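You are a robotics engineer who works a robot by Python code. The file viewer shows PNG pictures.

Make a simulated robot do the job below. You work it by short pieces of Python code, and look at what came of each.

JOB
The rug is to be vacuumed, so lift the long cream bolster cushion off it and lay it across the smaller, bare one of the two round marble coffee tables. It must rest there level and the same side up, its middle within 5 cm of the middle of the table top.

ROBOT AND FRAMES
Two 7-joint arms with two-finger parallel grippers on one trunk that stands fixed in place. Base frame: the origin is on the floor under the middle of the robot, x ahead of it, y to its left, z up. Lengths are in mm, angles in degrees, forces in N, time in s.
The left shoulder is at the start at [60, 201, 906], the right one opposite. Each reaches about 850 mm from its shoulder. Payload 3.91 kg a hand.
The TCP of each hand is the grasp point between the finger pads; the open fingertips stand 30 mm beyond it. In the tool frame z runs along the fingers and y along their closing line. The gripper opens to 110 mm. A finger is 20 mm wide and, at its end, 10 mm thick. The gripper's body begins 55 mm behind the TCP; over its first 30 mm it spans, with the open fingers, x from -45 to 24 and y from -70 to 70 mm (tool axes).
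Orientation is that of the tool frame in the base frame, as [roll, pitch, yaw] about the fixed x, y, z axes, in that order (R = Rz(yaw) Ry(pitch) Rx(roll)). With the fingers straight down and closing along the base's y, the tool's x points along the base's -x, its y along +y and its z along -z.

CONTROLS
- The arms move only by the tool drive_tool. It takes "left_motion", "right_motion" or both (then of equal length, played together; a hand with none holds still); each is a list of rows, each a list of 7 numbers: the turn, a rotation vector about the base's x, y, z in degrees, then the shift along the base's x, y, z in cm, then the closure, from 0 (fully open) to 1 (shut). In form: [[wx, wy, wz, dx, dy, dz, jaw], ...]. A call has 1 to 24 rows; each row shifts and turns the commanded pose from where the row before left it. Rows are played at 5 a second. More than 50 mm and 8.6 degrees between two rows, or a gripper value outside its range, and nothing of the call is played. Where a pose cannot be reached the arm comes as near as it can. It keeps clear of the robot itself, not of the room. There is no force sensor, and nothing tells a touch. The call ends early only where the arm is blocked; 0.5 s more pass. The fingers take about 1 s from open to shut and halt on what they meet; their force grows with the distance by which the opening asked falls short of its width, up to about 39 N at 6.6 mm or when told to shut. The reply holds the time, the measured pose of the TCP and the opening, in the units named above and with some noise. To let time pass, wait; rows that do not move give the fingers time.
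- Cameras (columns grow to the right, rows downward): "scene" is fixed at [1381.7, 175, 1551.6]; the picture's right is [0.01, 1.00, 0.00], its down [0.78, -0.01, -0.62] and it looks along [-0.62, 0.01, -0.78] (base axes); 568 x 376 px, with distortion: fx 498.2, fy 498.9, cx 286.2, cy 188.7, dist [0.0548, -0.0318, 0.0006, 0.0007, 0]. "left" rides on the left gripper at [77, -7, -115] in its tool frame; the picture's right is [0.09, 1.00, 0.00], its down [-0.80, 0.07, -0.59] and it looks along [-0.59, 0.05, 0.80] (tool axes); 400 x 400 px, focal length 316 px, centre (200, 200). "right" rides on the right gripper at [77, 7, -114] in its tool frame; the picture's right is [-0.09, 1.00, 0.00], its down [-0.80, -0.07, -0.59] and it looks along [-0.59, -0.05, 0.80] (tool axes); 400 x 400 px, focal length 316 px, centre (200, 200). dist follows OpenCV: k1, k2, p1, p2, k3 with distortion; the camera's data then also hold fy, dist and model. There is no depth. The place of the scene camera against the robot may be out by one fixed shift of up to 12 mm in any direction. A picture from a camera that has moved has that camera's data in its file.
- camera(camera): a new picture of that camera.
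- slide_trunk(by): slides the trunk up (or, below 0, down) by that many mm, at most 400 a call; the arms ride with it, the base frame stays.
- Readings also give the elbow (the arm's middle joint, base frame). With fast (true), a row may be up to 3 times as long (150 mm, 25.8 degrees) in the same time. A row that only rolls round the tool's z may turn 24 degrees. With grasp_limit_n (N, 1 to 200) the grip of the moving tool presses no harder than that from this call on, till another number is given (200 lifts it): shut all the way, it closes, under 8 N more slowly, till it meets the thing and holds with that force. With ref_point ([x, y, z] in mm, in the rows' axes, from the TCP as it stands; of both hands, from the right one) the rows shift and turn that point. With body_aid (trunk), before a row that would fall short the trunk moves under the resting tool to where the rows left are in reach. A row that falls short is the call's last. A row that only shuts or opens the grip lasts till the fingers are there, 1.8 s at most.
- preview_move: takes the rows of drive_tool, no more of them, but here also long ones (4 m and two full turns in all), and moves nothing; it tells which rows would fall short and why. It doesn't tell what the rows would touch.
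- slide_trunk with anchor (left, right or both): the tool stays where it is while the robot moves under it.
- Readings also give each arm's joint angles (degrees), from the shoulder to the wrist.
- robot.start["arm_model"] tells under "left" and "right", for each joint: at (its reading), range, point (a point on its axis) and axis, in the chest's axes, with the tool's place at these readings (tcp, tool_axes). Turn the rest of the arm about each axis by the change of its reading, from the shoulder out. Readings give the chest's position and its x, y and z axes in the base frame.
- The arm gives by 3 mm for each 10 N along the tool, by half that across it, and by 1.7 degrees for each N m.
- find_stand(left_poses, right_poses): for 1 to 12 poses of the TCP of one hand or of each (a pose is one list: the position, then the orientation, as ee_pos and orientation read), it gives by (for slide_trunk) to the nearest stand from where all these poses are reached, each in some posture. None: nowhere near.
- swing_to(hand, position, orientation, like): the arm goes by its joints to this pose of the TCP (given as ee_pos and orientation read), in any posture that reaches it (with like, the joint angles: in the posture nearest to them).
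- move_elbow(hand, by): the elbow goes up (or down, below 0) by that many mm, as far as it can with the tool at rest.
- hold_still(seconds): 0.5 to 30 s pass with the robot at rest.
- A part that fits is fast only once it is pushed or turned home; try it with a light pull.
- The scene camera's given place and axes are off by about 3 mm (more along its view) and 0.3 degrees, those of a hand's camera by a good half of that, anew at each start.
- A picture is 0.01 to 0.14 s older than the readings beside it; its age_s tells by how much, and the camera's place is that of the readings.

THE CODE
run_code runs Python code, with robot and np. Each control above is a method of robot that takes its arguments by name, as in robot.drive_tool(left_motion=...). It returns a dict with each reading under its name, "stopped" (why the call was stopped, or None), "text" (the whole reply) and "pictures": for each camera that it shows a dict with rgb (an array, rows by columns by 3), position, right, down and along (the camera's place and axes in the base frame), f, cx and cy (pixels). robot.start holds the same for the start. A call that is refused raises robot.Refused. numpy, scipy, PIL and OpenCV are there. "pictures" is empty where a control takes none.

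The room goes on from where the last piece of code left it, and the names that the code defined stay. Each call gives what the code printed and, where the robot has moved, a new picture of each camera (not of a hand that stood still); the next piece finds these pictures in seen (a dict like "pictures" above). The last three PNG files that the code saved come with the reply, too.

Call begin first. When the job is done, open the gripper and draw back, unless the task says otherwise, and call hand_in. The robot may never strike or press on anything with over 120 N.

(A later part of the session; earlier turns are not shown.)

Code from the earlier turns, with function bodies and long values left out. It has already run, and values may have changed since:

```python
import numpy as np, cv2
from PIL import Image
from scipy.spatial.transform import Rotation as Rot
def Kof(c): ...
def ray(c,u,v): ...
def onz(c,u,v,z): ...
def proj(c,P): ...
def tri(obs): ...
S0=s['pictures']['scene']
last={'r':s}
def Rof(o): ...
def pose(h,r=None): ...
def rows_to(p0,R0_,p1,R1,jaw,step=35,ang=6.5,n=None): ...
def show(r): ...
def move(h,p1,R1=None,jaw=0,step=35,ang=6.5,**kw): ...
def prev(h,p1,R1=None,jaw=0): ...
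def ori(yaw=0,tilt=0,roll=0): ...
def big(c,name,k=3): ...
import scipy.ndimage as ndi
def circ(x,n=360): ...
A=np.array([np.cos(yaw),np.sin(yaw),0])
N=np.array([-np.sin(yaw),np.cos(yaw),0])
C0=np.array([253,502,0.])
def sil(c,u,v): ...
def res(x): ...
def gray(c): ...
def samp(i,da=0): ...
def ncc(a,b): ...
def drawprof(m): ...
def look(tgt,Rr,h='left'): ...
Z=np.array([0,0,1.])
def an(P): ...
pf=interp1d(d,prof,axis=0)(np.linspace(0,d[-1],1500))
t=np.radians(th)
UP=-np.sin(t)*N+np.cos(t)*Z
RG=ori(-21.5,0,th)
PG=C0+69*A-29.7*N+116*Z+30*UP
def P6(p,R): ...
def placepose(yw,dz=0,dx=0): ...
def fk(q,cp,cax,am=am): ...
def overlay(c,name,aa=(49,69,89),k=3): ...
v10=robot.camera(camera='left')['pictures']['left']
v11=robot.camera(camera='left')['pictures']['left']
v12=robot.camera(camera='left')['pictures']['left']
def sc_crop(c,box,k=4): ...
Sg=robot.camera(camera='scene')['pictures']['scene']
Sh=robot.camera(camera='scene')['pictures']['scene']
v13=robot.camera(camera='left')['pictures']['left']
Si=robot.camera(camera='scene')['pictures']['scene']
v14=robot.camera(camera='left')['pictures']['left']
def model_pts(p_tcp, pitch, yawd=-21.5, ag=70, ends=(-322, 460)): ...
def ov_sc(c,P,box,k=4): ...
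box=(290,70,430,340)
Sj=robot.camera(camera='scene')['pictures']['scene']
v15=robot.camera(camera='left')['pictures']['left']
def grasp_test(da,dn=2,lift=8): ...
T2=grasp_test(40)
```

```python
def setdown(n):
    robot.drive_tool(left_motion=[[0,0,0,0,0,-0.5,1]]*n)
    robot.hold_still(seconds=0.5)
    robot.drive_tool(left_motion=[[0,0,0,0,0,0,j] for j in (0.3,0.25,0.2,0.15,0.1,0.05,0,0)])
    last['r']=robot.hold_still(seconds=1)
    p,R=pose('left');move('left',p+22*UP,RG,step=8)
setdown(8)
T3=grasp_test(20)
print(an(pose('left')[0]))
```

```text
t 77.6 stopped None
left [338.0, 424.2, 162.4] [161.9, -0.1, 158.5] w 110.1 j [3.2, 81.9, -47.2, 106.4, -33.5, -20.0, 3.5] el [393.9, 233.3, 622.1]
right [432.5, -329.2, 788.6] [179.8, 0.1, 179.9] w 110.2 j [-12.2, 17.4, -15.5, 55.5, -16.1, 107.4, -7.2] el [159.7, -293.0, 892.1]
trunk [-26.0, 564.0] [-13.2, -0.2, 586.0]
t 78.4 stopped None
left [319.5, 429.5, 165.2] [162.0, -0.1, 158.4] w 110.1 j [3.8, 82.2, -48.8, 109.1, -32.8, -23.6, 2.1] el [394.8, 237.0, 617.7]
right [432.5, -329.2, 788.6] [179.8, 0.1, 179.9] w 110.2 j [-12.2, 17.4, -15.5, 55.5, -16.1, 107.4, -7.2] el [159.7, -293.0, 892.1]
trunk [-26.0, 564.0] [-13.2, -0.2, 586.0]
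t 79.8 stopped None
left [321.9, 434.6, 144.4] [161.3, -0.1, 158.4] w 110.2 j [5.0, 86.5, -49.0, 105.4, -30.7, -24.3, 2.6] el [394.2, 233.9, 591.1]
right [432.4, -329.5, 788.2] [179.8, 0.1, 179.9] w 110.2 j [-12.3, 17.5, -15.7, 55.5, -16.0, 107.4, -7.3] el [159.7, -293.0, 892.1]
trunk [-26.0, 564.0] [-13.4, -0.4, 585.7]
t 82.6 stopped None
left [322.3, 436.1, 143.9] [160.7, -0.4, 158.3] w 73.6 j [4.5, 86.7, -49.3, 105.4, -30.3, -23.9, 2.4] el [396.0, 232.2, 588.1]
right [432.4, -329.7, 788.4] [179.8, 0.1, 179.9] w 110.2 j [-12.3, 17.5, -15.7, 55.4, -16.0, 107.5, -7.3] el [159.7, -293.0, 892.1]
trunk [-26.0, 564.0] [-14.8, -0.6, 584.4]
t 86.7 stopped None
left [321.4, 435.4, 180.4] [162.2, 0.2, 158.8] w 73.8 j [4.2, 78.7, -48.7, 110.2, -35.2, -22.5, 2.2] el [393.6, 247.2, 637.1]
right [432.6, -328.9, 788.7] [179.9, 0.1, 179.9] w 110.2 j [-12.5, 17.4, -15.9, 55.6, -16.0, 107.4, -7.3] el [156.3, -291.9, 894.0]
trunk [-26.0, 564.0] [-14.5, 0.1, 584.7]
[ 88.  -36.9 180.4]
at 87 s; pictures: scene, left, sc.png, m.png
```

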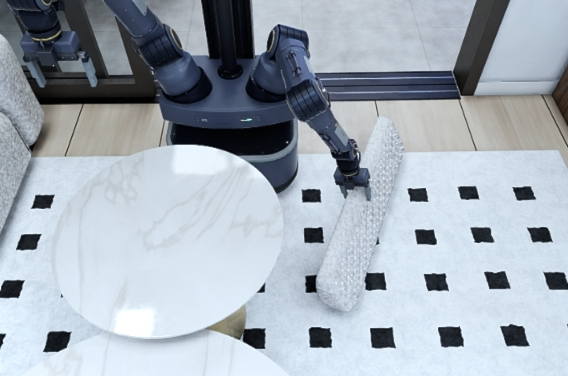

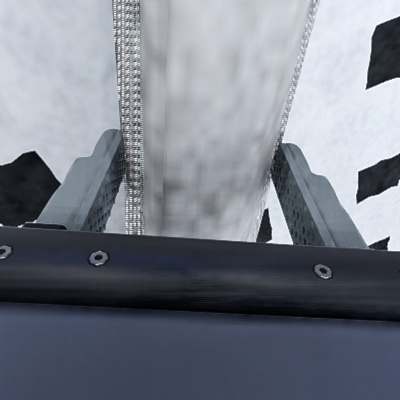

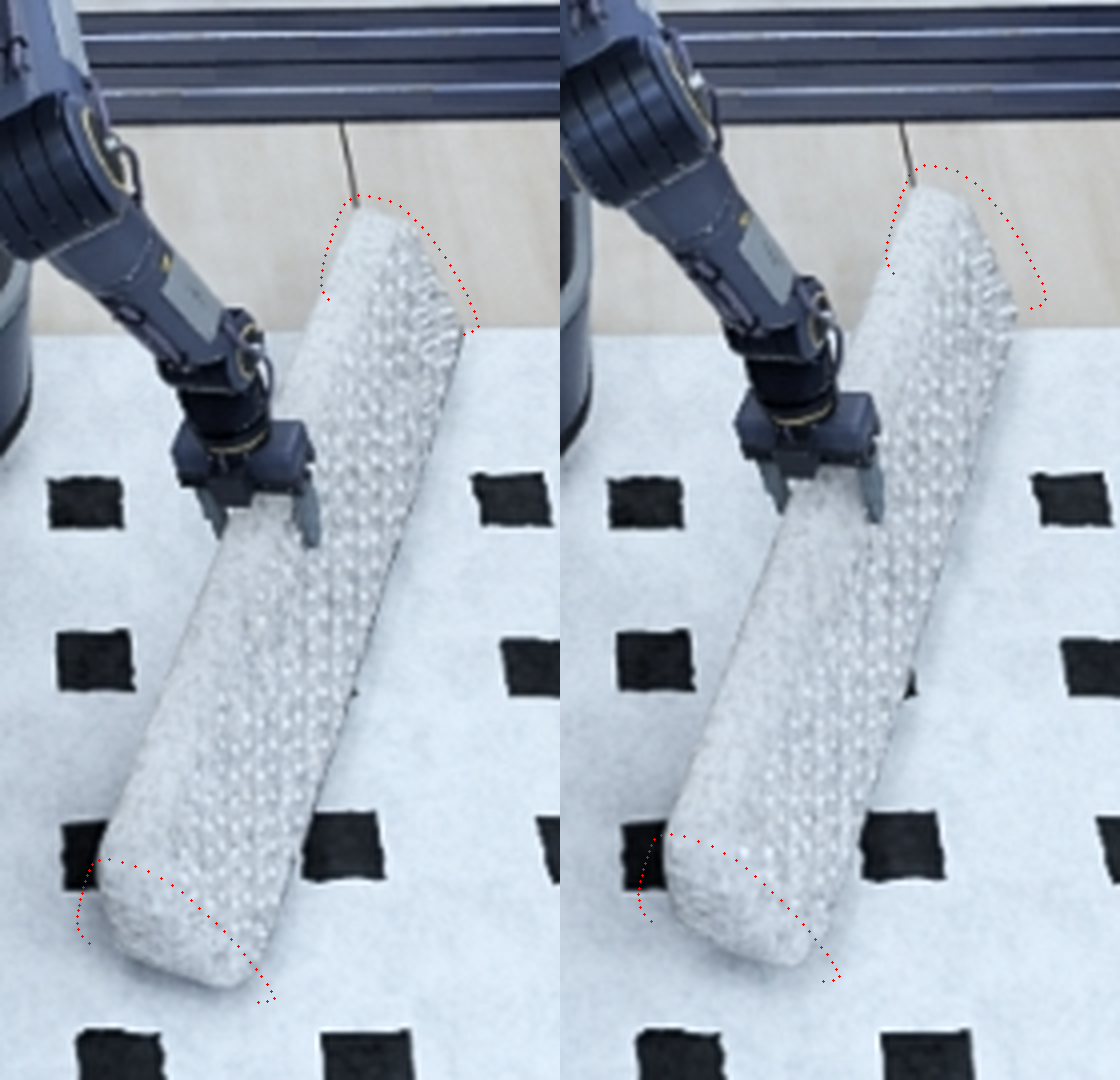

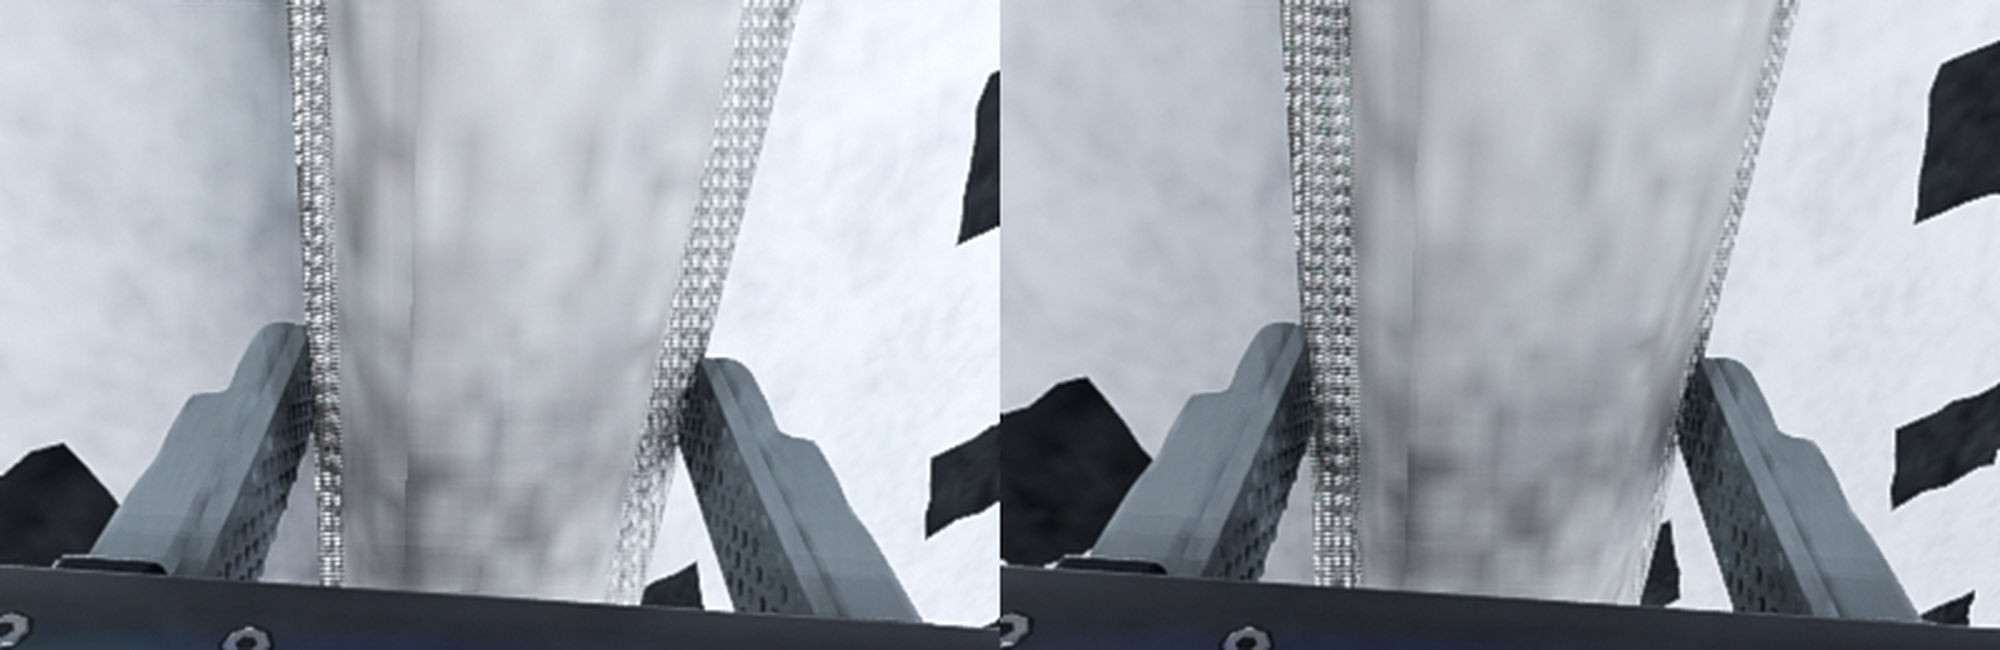

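```python
robot.drive_tool(left_motion=[[0,0,0,0,0,0.5,1]]*10)
show(robot.hold_still(seconds=1))
a=robot.camera(camera='scene')['pictures']['scene'];b=robot.camera(camera='left')['pictures']['left']
show(robot.hold_still(seconds=10))
c=robot.camera(camera='scene')['pictures']['scene'];d=robot.camera(camera='left')['pictures']['left']
g=pose('left')[0]
Image.fromarray(np.hstack([ov_sc(x,model_pts(g,0,ag=88),box) for x in (a,c)])).save('sc.png')
Image.fromarray(np.hstack([v['rgb'][:260] for v in (b,d)])).resize((2000,650),Image.LANCZOS).save('m.png')
Lref=d
```

```text
t 90.8 stopped None
left [324.2, 435.3, 230.1] [162.3, -0.1, 159.0] w 73.3 j [1.8, 68.6, -49.3, 115.3, -41.2, -18.2, 2.5] el [373.7, 255.0, 696.0]
right [432.6, -328.9, 788.7] [179.9, 0.1, 179.9] w 110.2 j [-12.3, 17.4, -15.6, 55.5, -16.1, 107.5, -7.2] el [159.7, -290.1, 894.3]
trunk [-26.0, 564.0] [-14.5, 0.0, 584.3]
t 100.8 stopped None
left [324.2, 435.3, 230.1] [162.3, -0.2, 159.0] w 73.3 j [1.8, 68.6, -49.3, 115.3, -41.2, -18.1, 2.5] el [373.7, 255.0, 696.0]
right [432.6, -328.9, 788.7] [179.9, 0.1, 179.9] w 110.2 j [-12.3, 17.4, -15.6, 55.5, -16.1, 107.5, -7.2] el [159.7, -290.1, 894.3]
trunk [-26.0, 564.0] [-14.5, 0.0, 584.3]
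at 101 s; pictures: scene, left, sc.png, m.png
```

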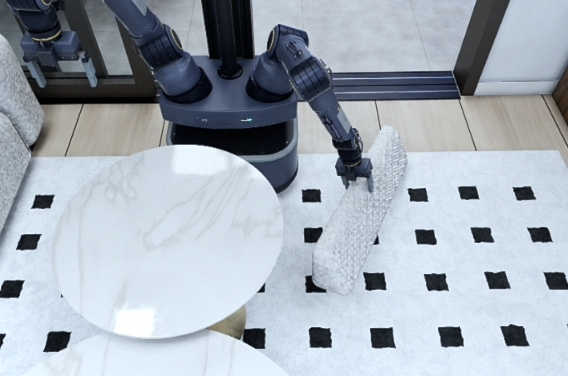

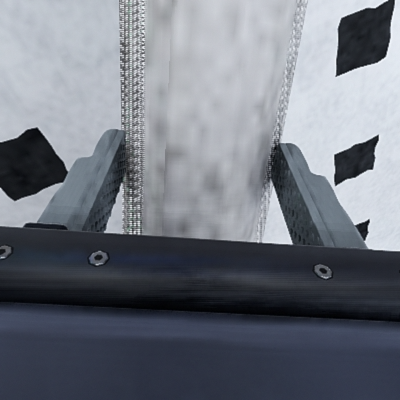

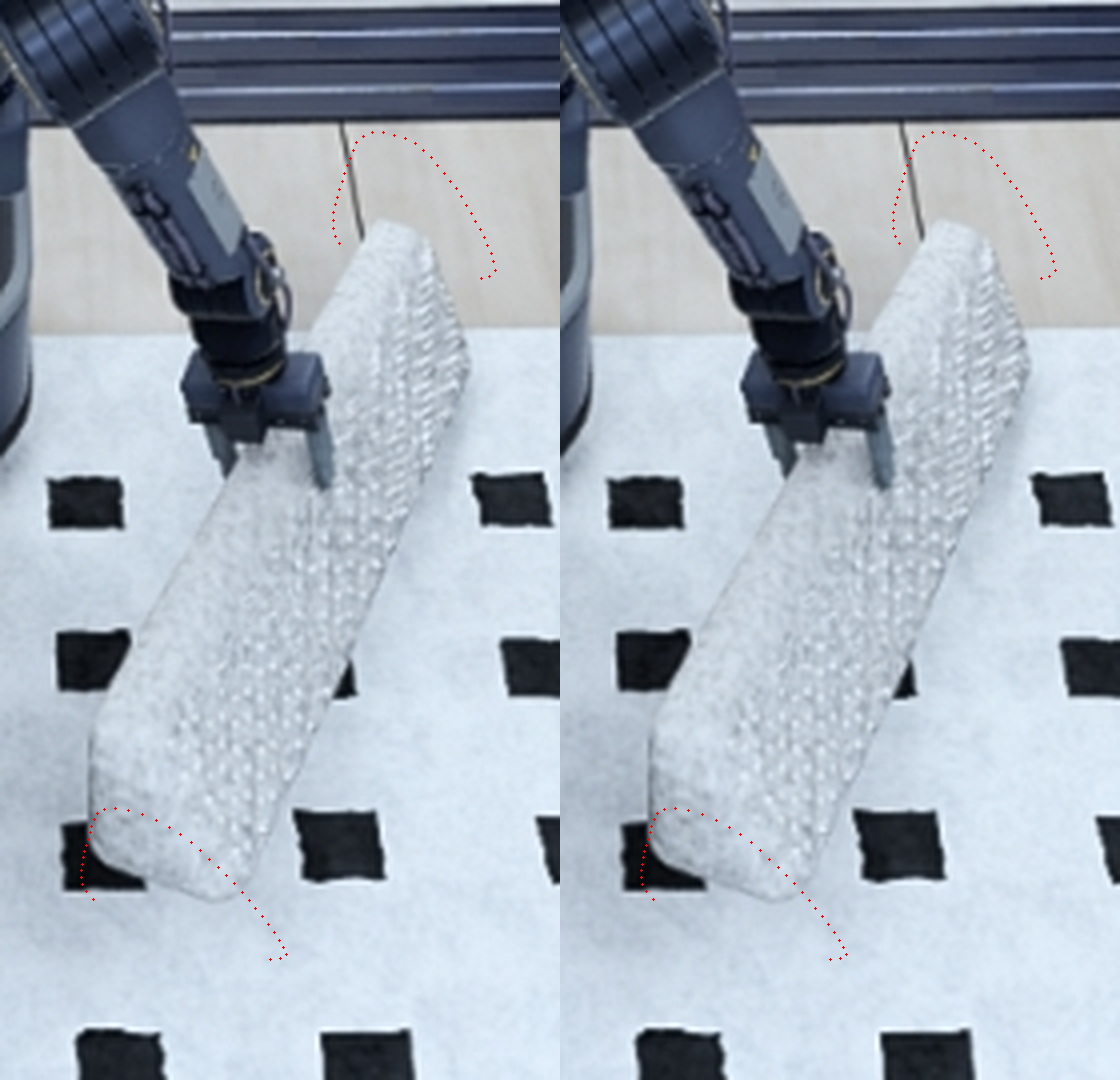

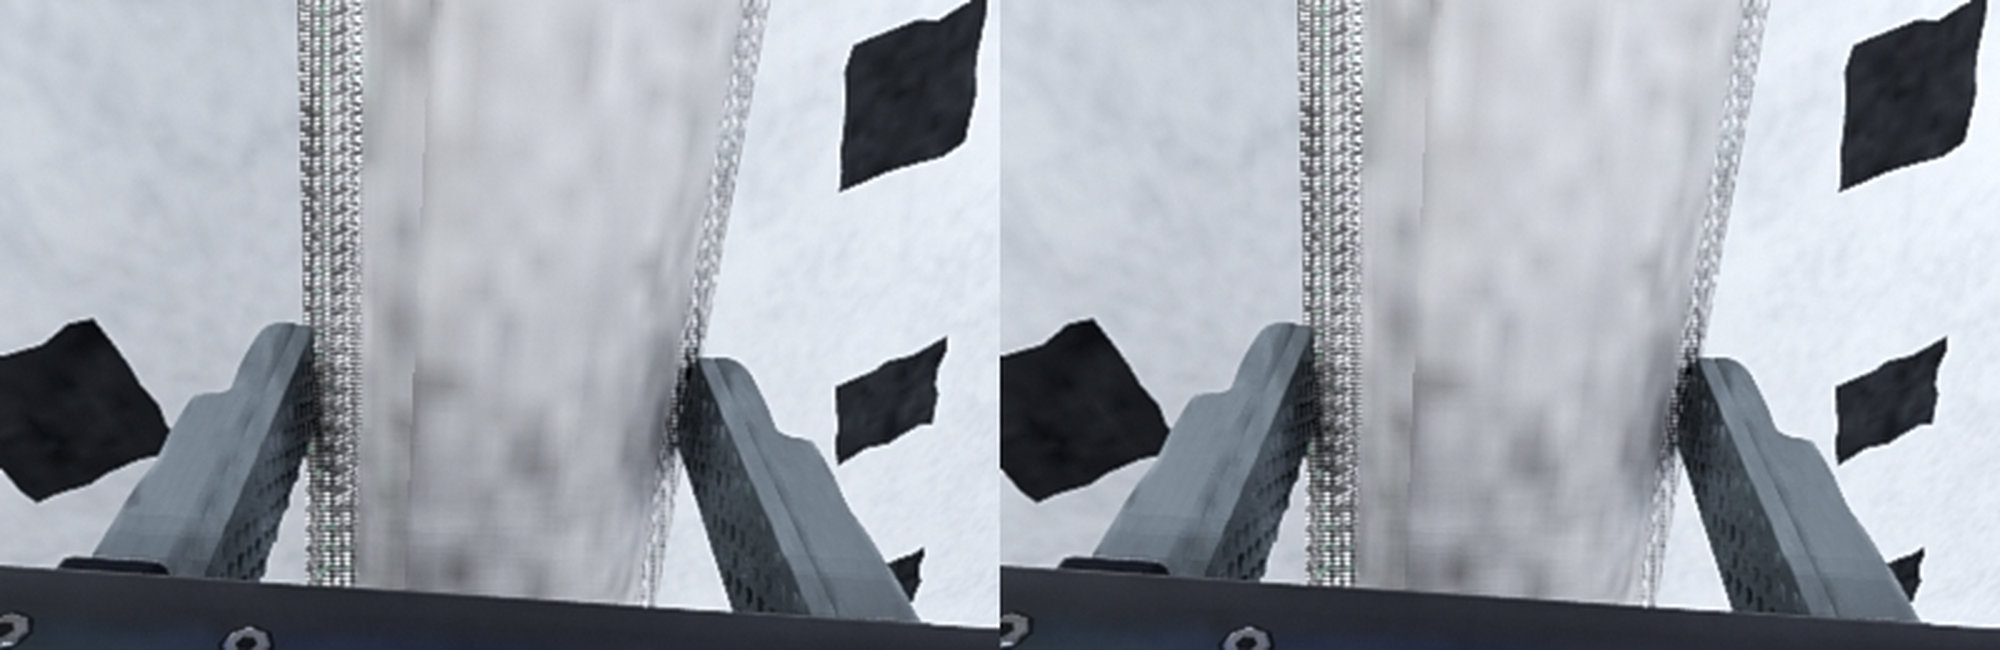

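```python
setdown(17)
last['r']=robot.hold_still(seconds=1)
v16=robot.camera(camera='left')['pictures']['left']
def ortho(c,z=168,ar=(-20,110),nr=(-85,25),st=0.5):
    aa=np.arange(*ar,st);nn=np.arange(*nr,st)
    P=C0+aa[:,None,None]*A+nn[None,:,None]*N+z*Z
    uv=proj(c,P.reshape(-1,3)).reshape(len(aa),len(nn),2)
    g=cv2.cvtColor(c['rgb'],cv2.COLOR_RGB2GRAY).astype(np.float32)
    I=ndi.map_coordinates(g,[uv[...,1]-.5,uv[...,0]-.5],order=1,cval=np.nan);I[uv[...,1]>232]=np.nan
    return I
O=[ortho(c) for c in (v10,v11,v12,v15,T2[2],T3[2],v16)]
def hp(I):
    m=np.isfinite(I);J=np.where(m,I,0)
    return np.where(m,ndi.gaussian_filter(J,1.5)/np.maximum(ndi.gaussian_filter(m*1.,1.5),1e-3)-ndi.gaussian_filter(J,12)/np.maximum(ndi.gaussian_filter(m*1.,12),1e-3),0)
H=[hp(I).astype(np.float32) for I in O]
for nm,h in zip('v10 v11 v12 v15 T2 T3 v16'.split(),H):
    tpl=H[0][100:180,60:130];m=cv2.matchTemplate(h,tpl,cv2.TM_CCOEFF_NORMED);y,x=np.unravel_index(m.argmax(),m.shape)
    print(nm,'da',(y-100)*.5,'dn',(x-60)*.5,round(float(m.max()),2))
Image.fromarray(np.clip(np.hstack(H)*8+128,0,255).astype(np.uint8)).save('m.png')
overlay(v16,'o2.png',aa=(89,))
```

```text
t 109.5 stopped None
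left [320.0, 431.1, 166.1] [161.9, 0.1, 158.3] w 109.7 j [3.8, 82.1, -49.1, 109.2, -33.3, -24.0, 2.4] el [395.3, 237.5, 616.6]
right [432.5, -329.2, 788.5] [179.8, 0.1, 179.9] w 110.2 j [-12.3, 17.4, -15.6, 55.5, -16.1, 107.4, -7.2] el [157.5, -292.0, 891.2]
trunk [-26.0, 564.0] [-14.3, 1.1, 586.4]
v10 da 0.0 dn 0.0 1.0
v11 da 0.0 dn -0.5 0.8
v12 da 34.0 dn 26.5 0.32
v15 da 0.5 dn 3.0 0.94
T2 da 1.0 dn -5.0 0.3
T3 da -1.0 dn -4.5 0.32
v16 da 0.5 dn 2.0 0.91
at 111 s; pictures: scene, left, m.png, o2.png
```

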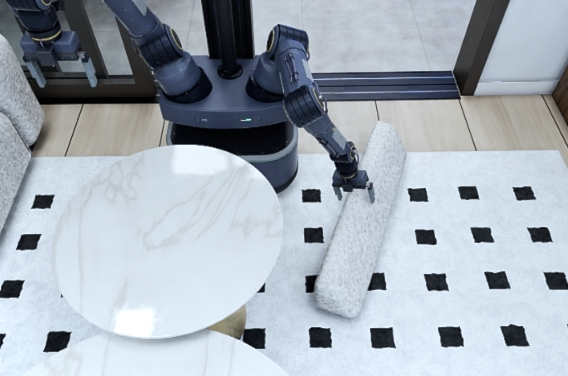

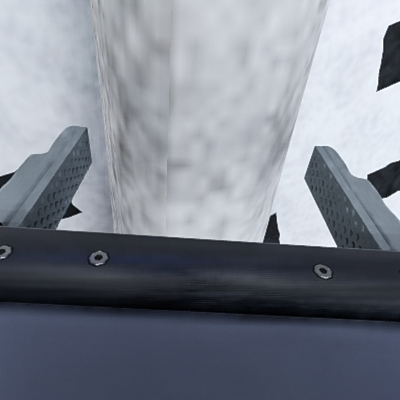

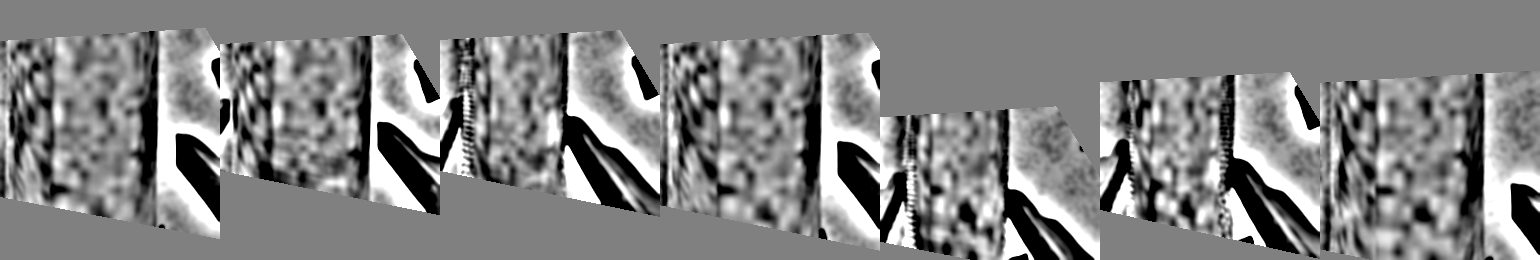

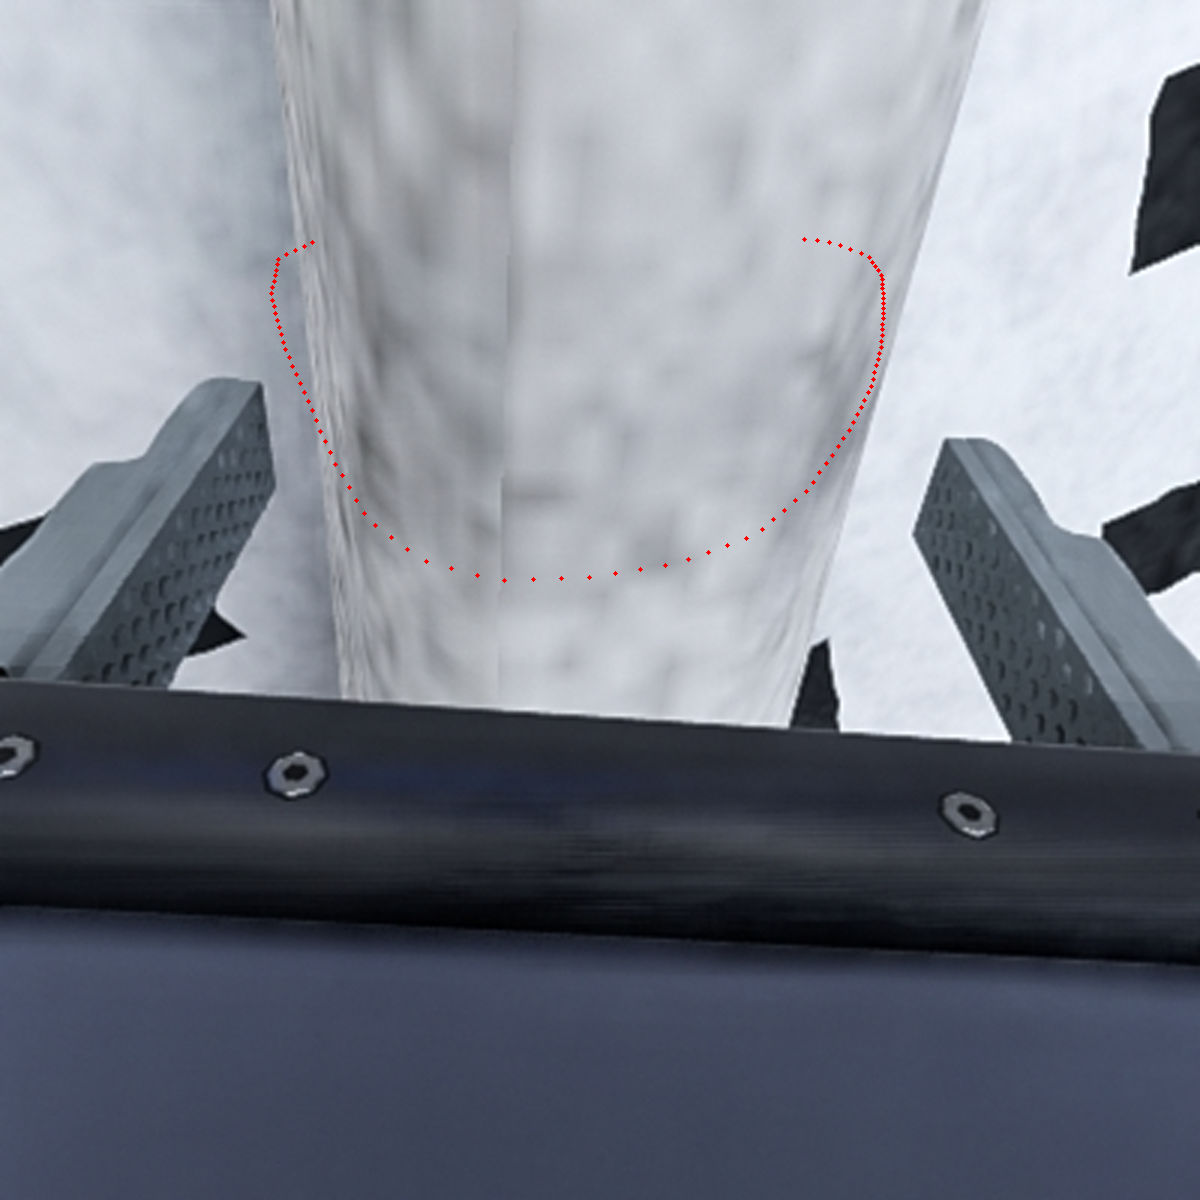

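```python
T4=grasp_test(10.5,dn=1)
print(an(pose('left')[0]))
ims_=[]
for k in range(3):
    robot.drive_tool(left_motion=[[0,0,0,0,0,0.5,1]]*6)
    show(robot.hold_still(seconds=2))
    c=robot.camera(camera='scene')['pictures']['scene']
    ims_.append(ov_sc(c,model_pts(pose('left')[0],0,ag=79),box))
Image.fromarray(np.hstack(ims_)).save('p.png')
```

```text
t 111.3 stopped None
left [309.1, 431.1, 164.0] [162.2, 0.0, 158.4] w 109.7 j [4.1, 82.9, -49.4, 110.2, -32.5, -25.7, 1.8] el [394.6, 238.0, 615.3]
right [432.5, -329.3, 788.6] [179.8, 0.1, 179.9] w 110.2 j [-12.3, 17.4, -15.6, 55.5, -16.1, 107.4, -7.2] el [157.5, -292.0, 891.2]
trunk [-26.0, 564.0] [-14.3, 1.1, 586.4]
t 112.4 stopped None
left [316.2, 436.6, 144.3] [162.3, 0.1, 158.5] w 109.7 j [6.4, 85.5, -48.6, 106.1, -31.9, -24.9, 1.9] el [393.6, 245.7, 593.1]
right [432.5, -329.2, 788.6] [179.8, 0.1, 179.9] w 110.2 j [-12.3, 17.4, -15.6, 55.5, -16.1, 107.4, -7.2] el [157.5, -292.0, 891.2]
trunk [-26.0, 564.0] [-14.3, 1.1, 586.4]
t 115.3 stopped None
left [315.5, 437.1, 145.1] [161.6, 0.0, 158.6] w 74.2 j [5.8, 85.7, -48.9, 106.3, -31.0, -24.9, 1.7] el [394.6, 242.2, 594.3]
right [432.5, -329.4, 788.4] [179.8, 0.1, 179.9] w 110.2 j [-12.3, 17.4, -15.6, 55.6, -16.1, 107.4, -7.2] el [157.5, -292.0, 891.2]
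trunk [-26.0, 564.0] [-14.5, 0.9, 586.4]
t 119.2 stopped None
left [314.4, 437.0, 182.6] [162.2, 0.2, 158.6] w 74.4 j [4.2, 78.7, -49.7, 111.2, -36.2, -24.0, 2.5] el [392.0, 247.6, 635.5]
right [432.6, -328.9, 788.7] [179.9, 0.1, 179.9] w 110.2 j [-12.3, 17.5, -15.6, 55.2, -16.1, 107.7, -7.3] el [163.5, -290.9, 890.9]
trunk [-26.0, 564.0] [-13.7, 1.3, 584.1]
[ 81.  -38.  182.6]
t 122.6 stopped None
left [316.3, 437.8, 211.9] [162.2, 0.2, 158.6] w 74.4 j [2.8, 72.8, -50.2, 114.5, -39.2, -22.0, 2.2] el [382.5, 248.3, 669.3]
right [432.6, -328.8, 788.7] [179.9, 0.1, 179.9] w 110.2 j [-12.3, 17.5, -15.6, 55.2, -16.1, 107.7, -7.3] el [163.5, -290.9, 890.9]
trunk [-26.0, 564.0] [-13.7, 1.3, 584.1]
t 126.2 stopped None
left [314.7, 436.0, 242.8] [162.2, 0.2, 158.6] w 74.4 j [1.4, 67.6, -50.9, 117.3, -42.5, -20.1, 2.5] el [375.2, 251.2, 703.2]
right [432.6, -328.8, 788.7] [179.9, 0.1, 179.9] w 110.2 j [-12.3, 17.2, -15.6, 56.3, -16.1, 106.8, -7.1] el [159.6, -291.1, 895.6]
trunk [-26.0, 564.0] [-13.1, -0.2, 589.4]
t 129.9 stopped None
left [315.1, 437.0, 271.5] [162.1, 0.1, 158.6] w 74.4 j [0.0, 60.9, -50.9, 119.7, -46.0, -16.1, 2.4] el [353.9, 259.5, 739.8]
right [432.6, -328.8, 788.7] [179.9, 0.1, 179.9] w 110.2 j [-12.3, 17.2, -15.6, 56.3, -16.1, 106.8, -7.1] el [159.6, -291.1, 895.6]
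trunk [-26.0, 564.0] [-13.1, -0.2, 589.4]
at 130 s; pictures: scene, left, sc.png, m.png, p.png
```

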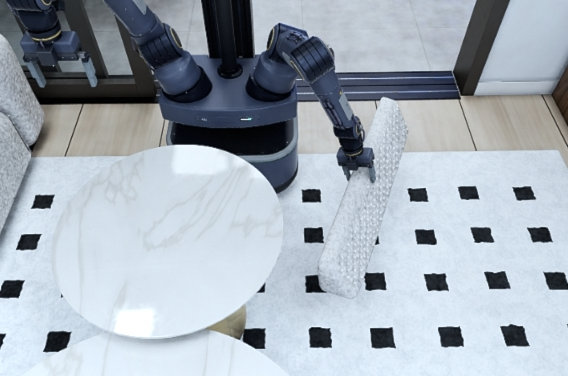

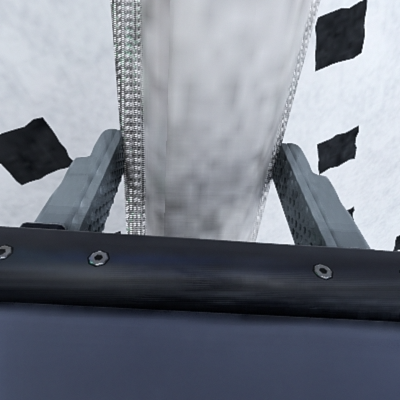

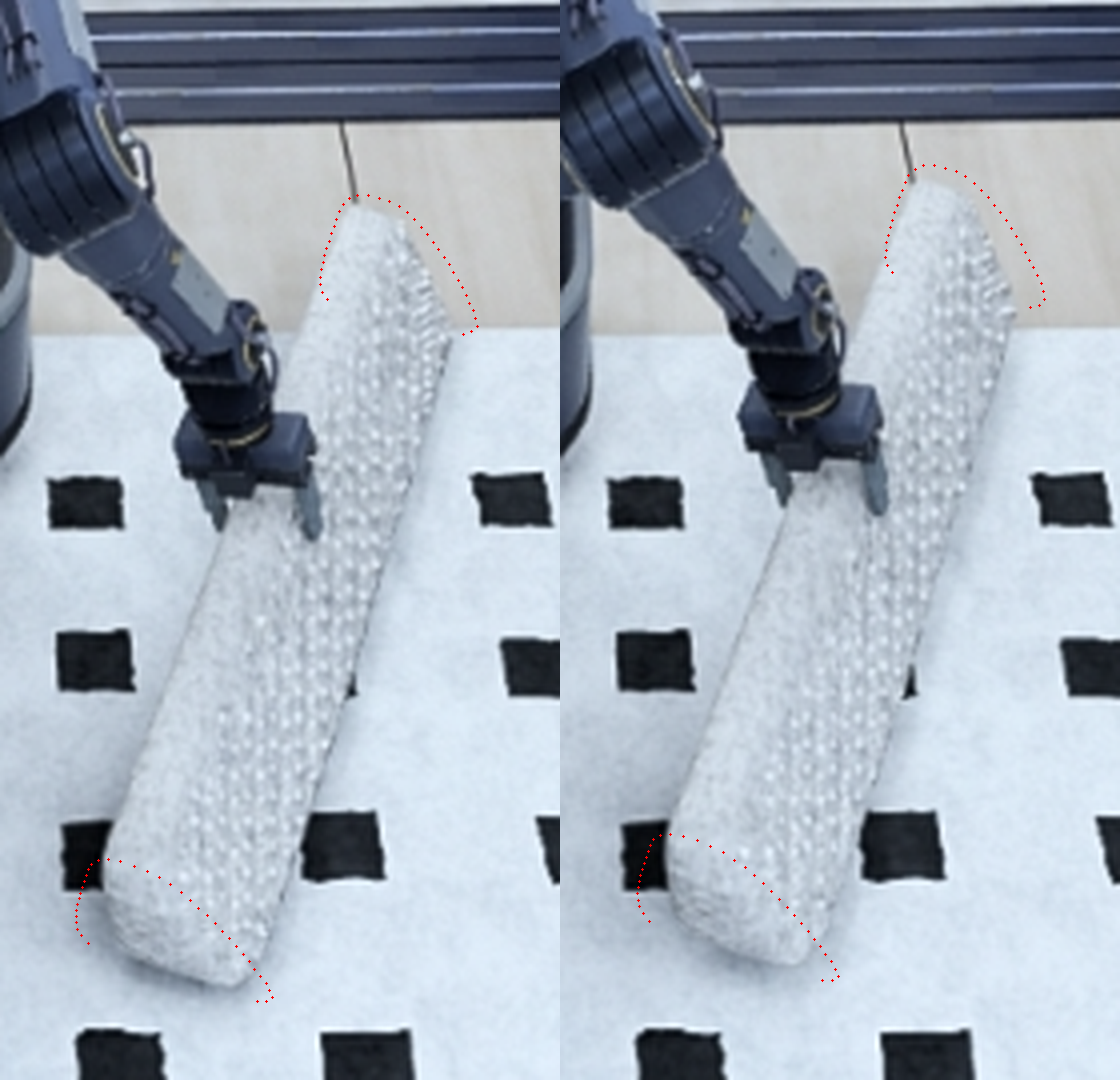

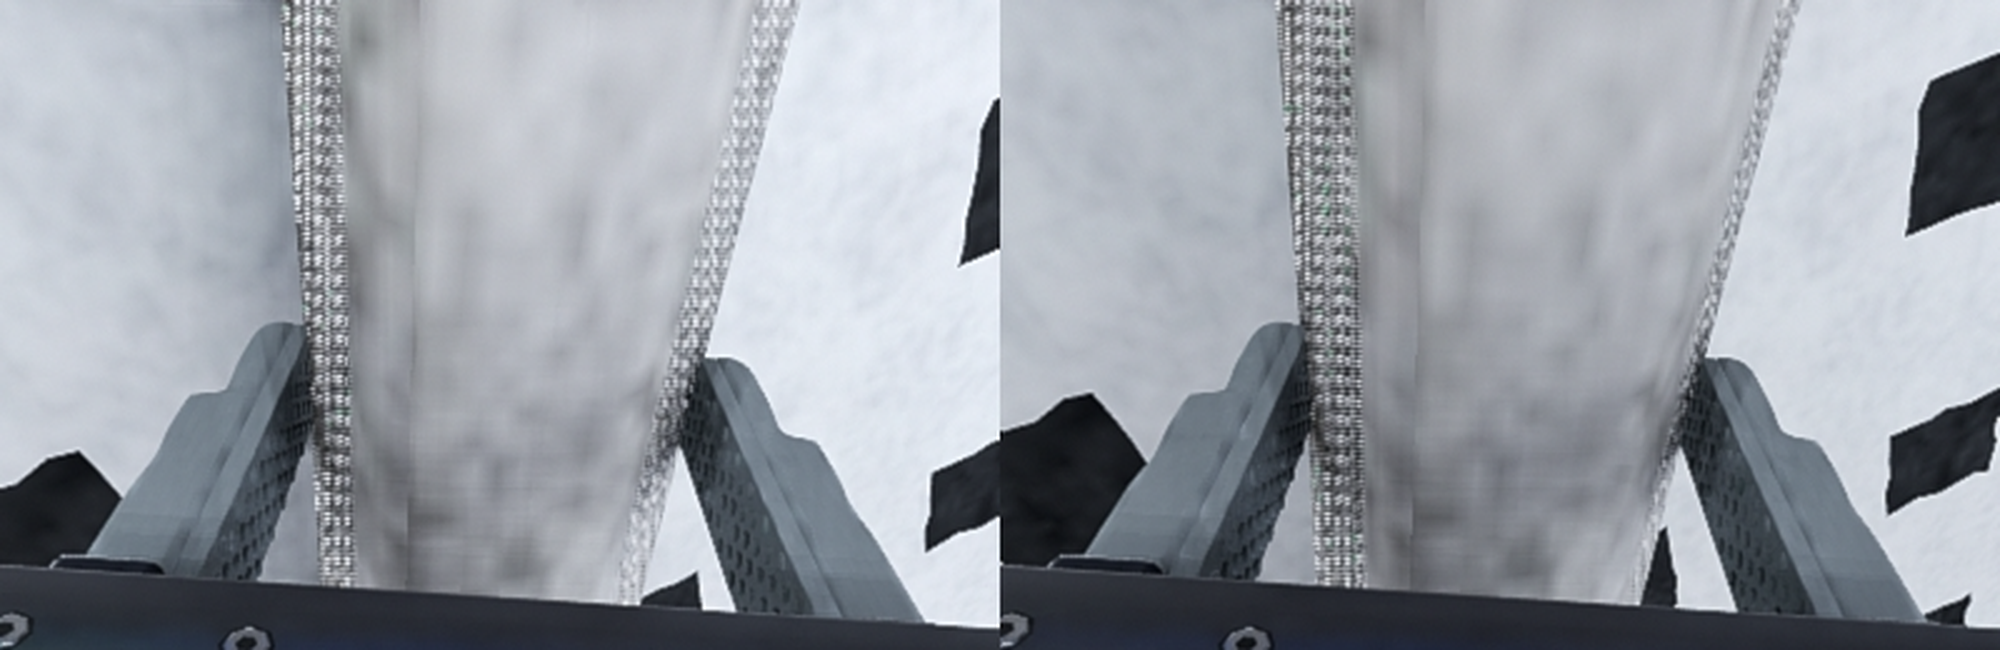

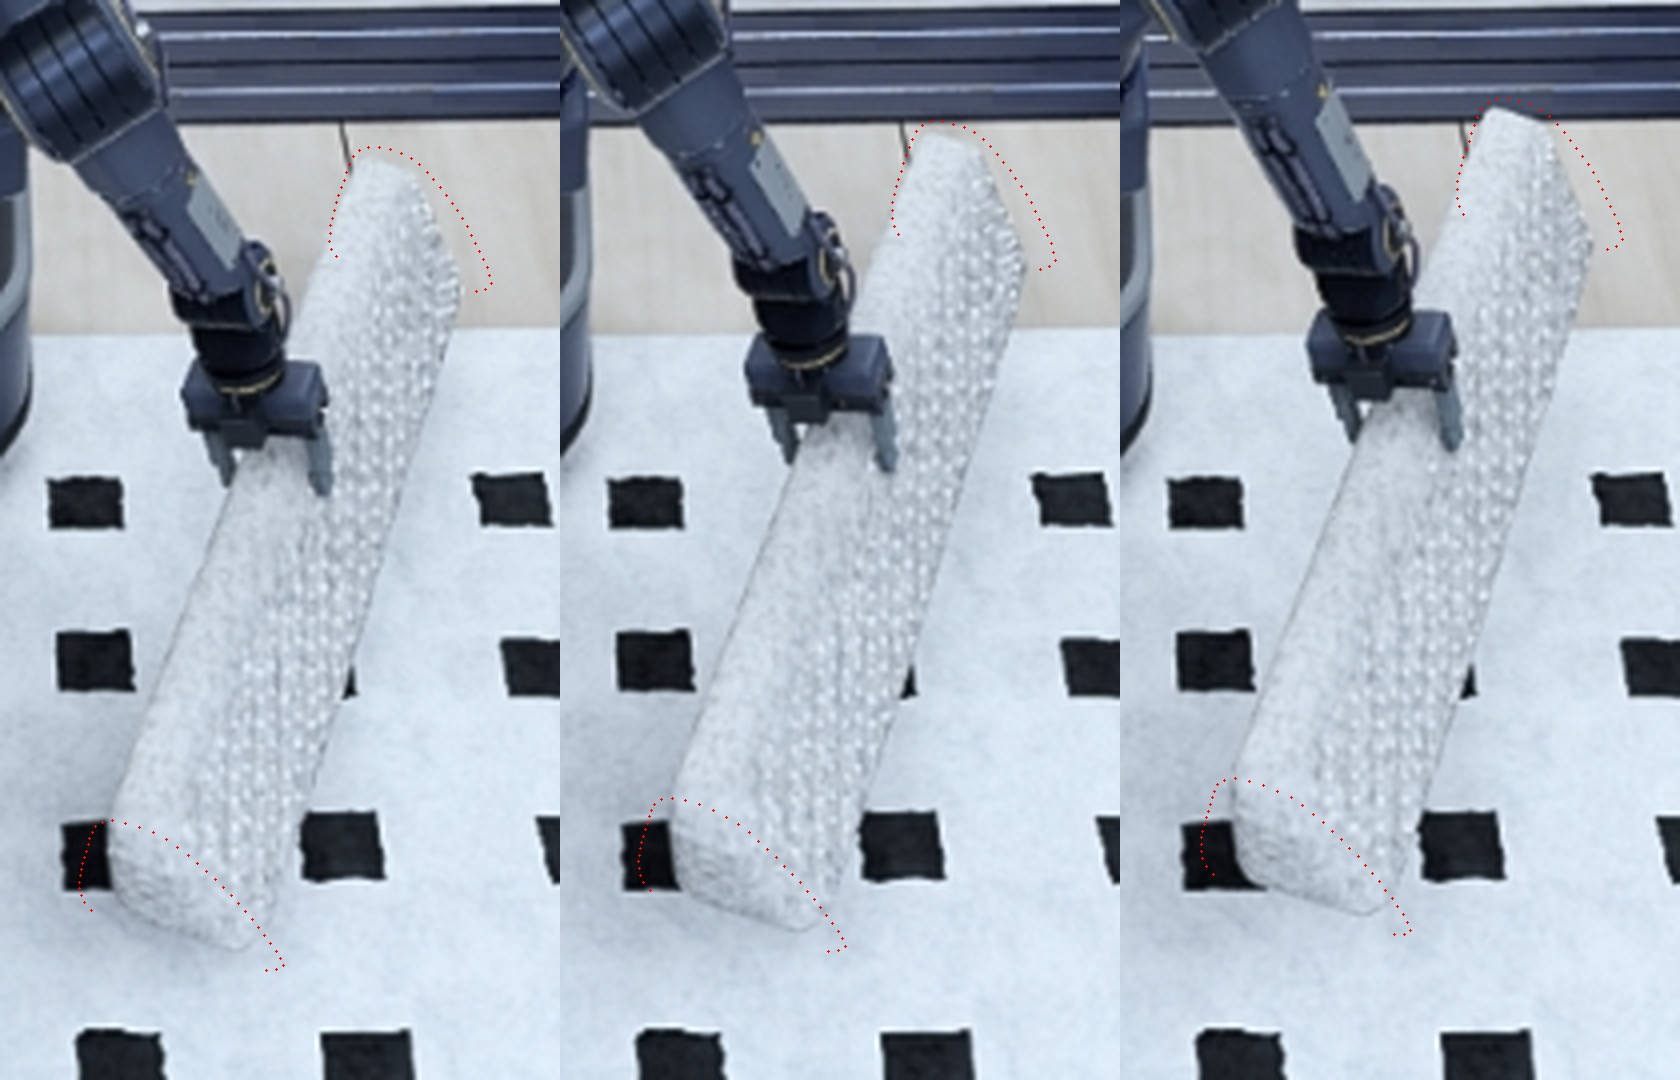

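```python
def smooth_rows(p0,R0_,p1,R1,jaw,n):
    dp=np.array(p1,float)-p0; w=(R1*R0_.inv()).as_rotvec(degrees=True)
    sfun=(1-np.cos(np.linspace(0,np.pi,n+1)))/2
    return [list(map(float,list(w*k)+list(dp*k/10)+[jaw])) for k in np.diff(sfun)]
def smove(p1,R1=None,n=24,jaw=1,h='left',check=True):
    p0,R0_=pose(h)
    if R1 is None:R1=R0_
    rows=smooth_rows(p0,R0_,p1,R1,jaw,n)
    if check:
        tx=robot.preview_move(**{h+'_motion':rows})['text']
        if 'every row is in reach' not in tx: print('NOT MOVED',tx);return None
    robot.drive_tool(**{h+'_motion':rows})
    return show(robot.hold_still(seconds=0.7))
def chk(yawd,name='sc.png'):
    c=robot.camera(camera='scene')['pictures']['scene']
    Image.fromarray(ov_sc(c,model_pts(pose('left')[0],0,yawd=yawd,ag=81),(0,0,568,376),3)).save(name);return c
smove(pose('left')[0]+[0,40,0],RG,n=12)
for k in range(2):
    r=show(robot.slide_trunk(by=80))
    if r['left_grip_width']<70: break
last['r']=robot.hold_still(seconds=1)
c=chk(-21.5)
```

```text
t 133.4 stopped None
left [314.8, 476.5, 270.8] [162.0, 0.0, 158.6] w 74.4 j [7.9, 57.4, -48.3, 115.0, -52.7, -13.4, 2.2] el [341.2, 303.2, 742.3]
right [432.4, -329.1, 788.2] [179.9, 0.1, 179.9] w 110.2 j [-12.3, 17.2, -15.6, 56.3, -16.1, 106.8, -7.1] el [159.6, -291.1, 895.6]
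trunk [-26.0, 564.0] [-13.1, -0.1, 589.4]
t 134.9 stopped None
left [314.4, 477.3, 351.1] [161.8, -0.1, 158.8] w 74.4 j [8.0, 57.2, -48.1, 114.7, -53.3, -12.8, 2.7] el [343.5, 301.2, 822.2]
right [433.1, -328.9, 868.1] [179.9, 0.0, 179.9] w 110.2 j [-12.2, 17.7, -16.0, 55.6, -15.8, 107.0, -7.4] el [160.9, -289.6, 973.7]
trunk [-106.0, 484.0] [-15.9, 1.0, 668.1]
t 136.4 stopped None
left [314.8, 477.2, 429.8] [161.8, -0.1, 158.8] w 74.4 j [8.1, 57.3, -47.7, 114.4, -53.1, -12.5, 2.6] el [343.3, 302.3, 904.0]
right [433.1, -327.8, 948.0] [179.9, 0.0, 179.9] w 110.2 j [-11.7, 18.0, -15.2, 55.4, -16.0, 107.0, -7.2] el [161.8, -293.0, 1054.7]
trunk [-186.0, 404.0] [-18.3, -0.2, 748.7]
at 137 s; pictures: scene, right, left, sc.png
```

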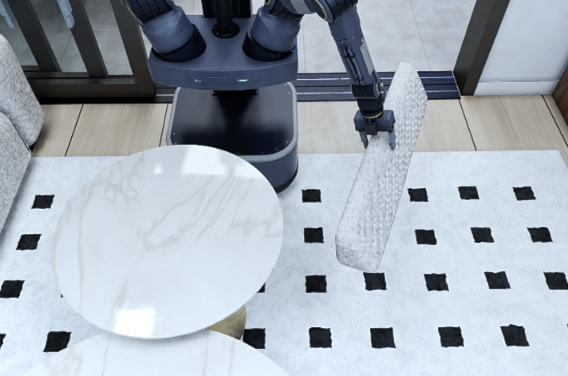

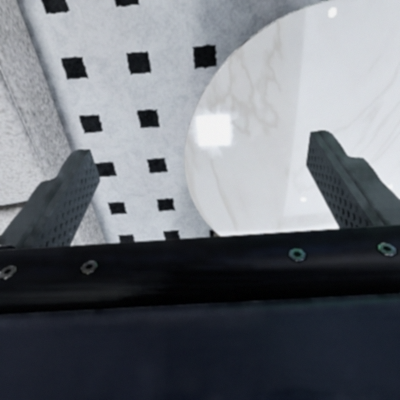

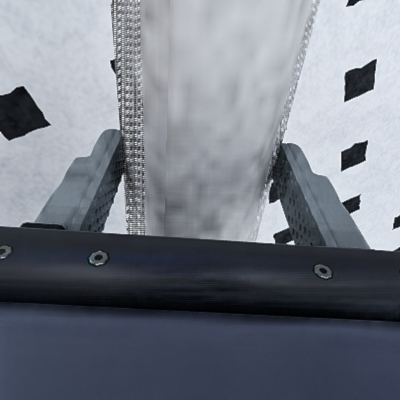

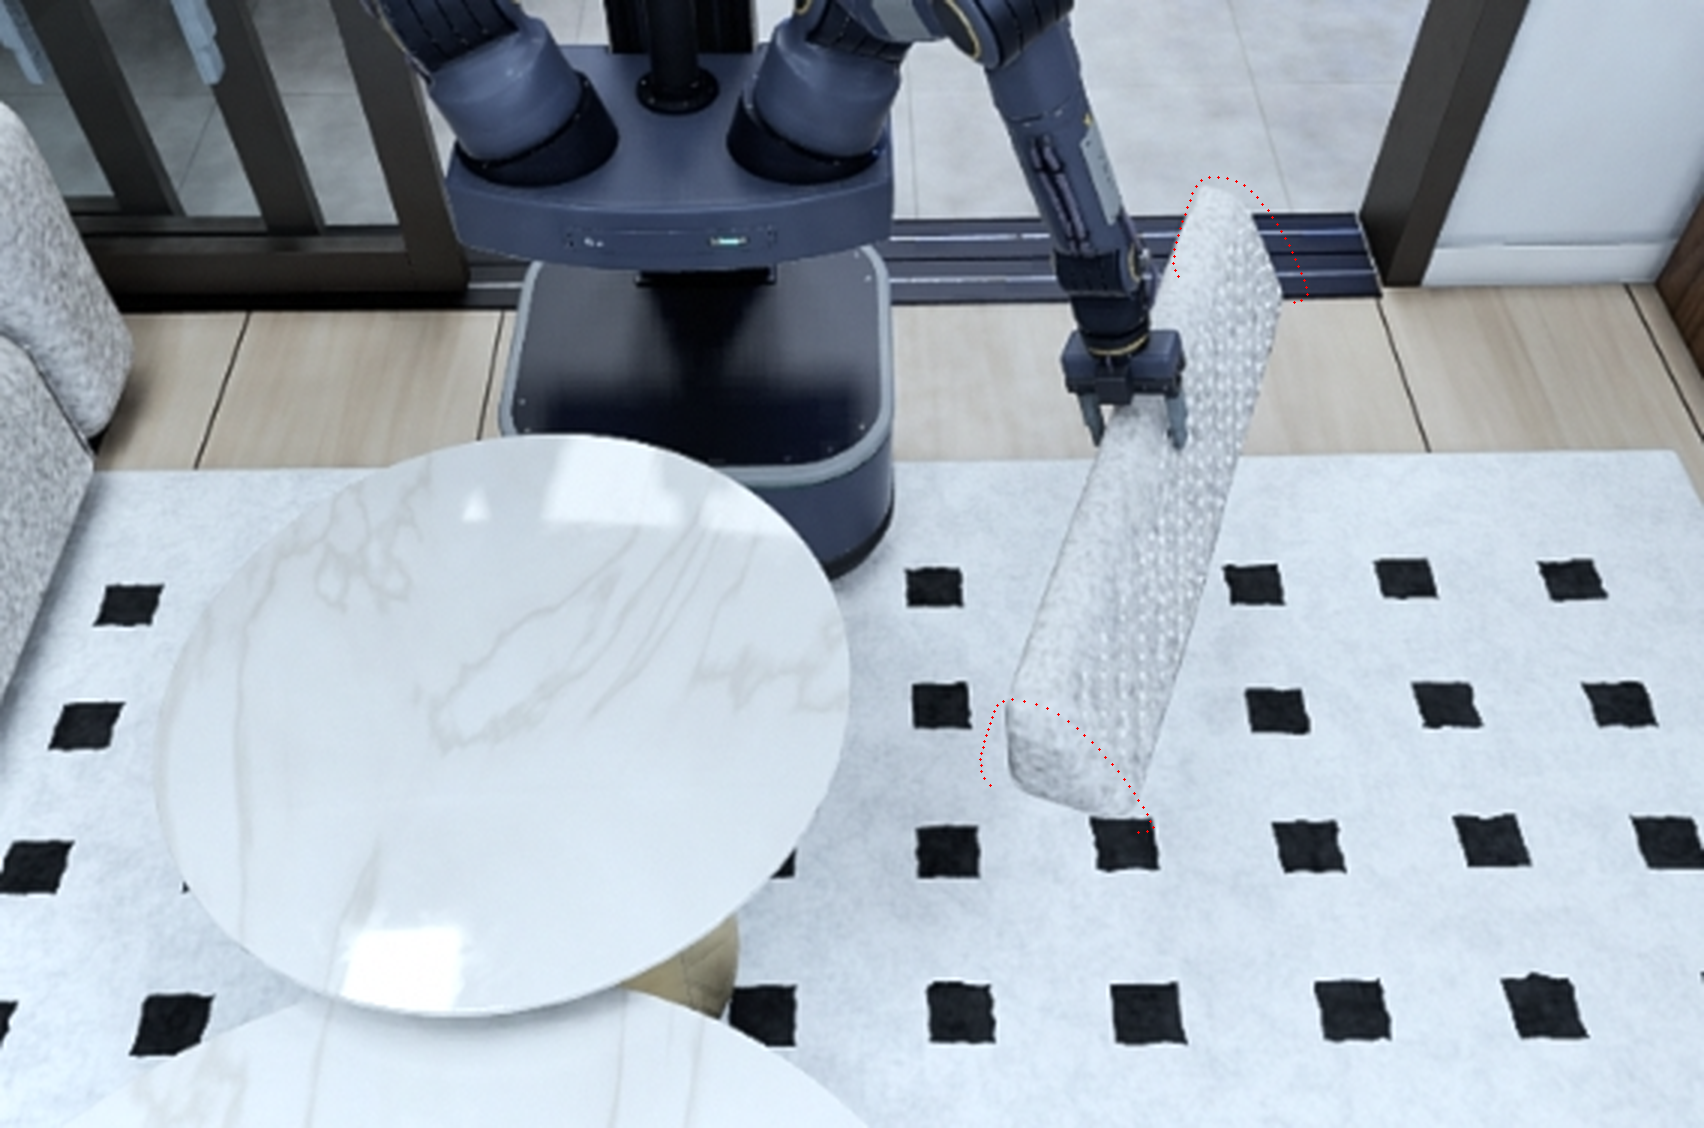

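```python
for k in range(2):
    r=show(robot.slide_trunk(by=80))
    if r['left_grip_width']<70: break
smove([400,-360,1080],ori(10,-32),n=24,jaw=0,h='right')
Rf=robot.camera(camera='right')['pictures']['right'];big(Rf,'r.png')
```

```text
t 139.0 stopped None
left [314.3, 477.0, 509.6] [161.8, 0.0, 158.8] w 74.4 j [8.2, 57.2, -47.5, 114.2, -53.1, -12.3, 2.7] el [337.6, 301.4, 979.6]
right [432.2, -330.0, 1027.4] [179.9, 0.0, -180.0] w 110.2 j [-12.2, 18.3, -16.2, 54.9, -15.6, 107.1, -7.6] el [164.8, -289.9, 1132.0]
trunk [-266.0, 324.0] [-19.9, 1.0, 827.5]
t 140.6 stopped None
left [315.0, 476.9, 589.8] [161.7, -0.1, 158.8] w 74.4 j [8.2, 57.0, -47.1, 113.9, -53.5, -11.6, 3.1] el [342.9, 301.7, 1063.0]
right [431.6, -328.7, 1107.9] [179.9, 0.1, 179.9] w 110.2 j [-11.5, 18.6, -15.3, 54.4, -15.8, 107.2, -7.5] el [165.3, -292.4, 1210.9]
trunk [-346.0, 244.0] [-21.6, 1.4, 907.9]
t 147.0 stopped None
left [314.6, 477.5, 592.6] [161.7, 0.0, 158.8] w 74.4 j [8.2, 56.8, -47.1, 114.0, -53.6, -11.6, 3.1] el [337.3, 304.6, 1063.2]
right [399.0, -360.6, 1080.5] [-179.8, 31.9, -170.0] w 110.2 j [-11.6, -7.3, -19.3, 88.7, -11.3, 66.5, -22.0] el [18.2, -323.8, 1215.3]
trunk [-346.0, 244.0] [-22.1, 1.3, 907.8]
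at 147 s; pictures: scene, right, left, r.png
```

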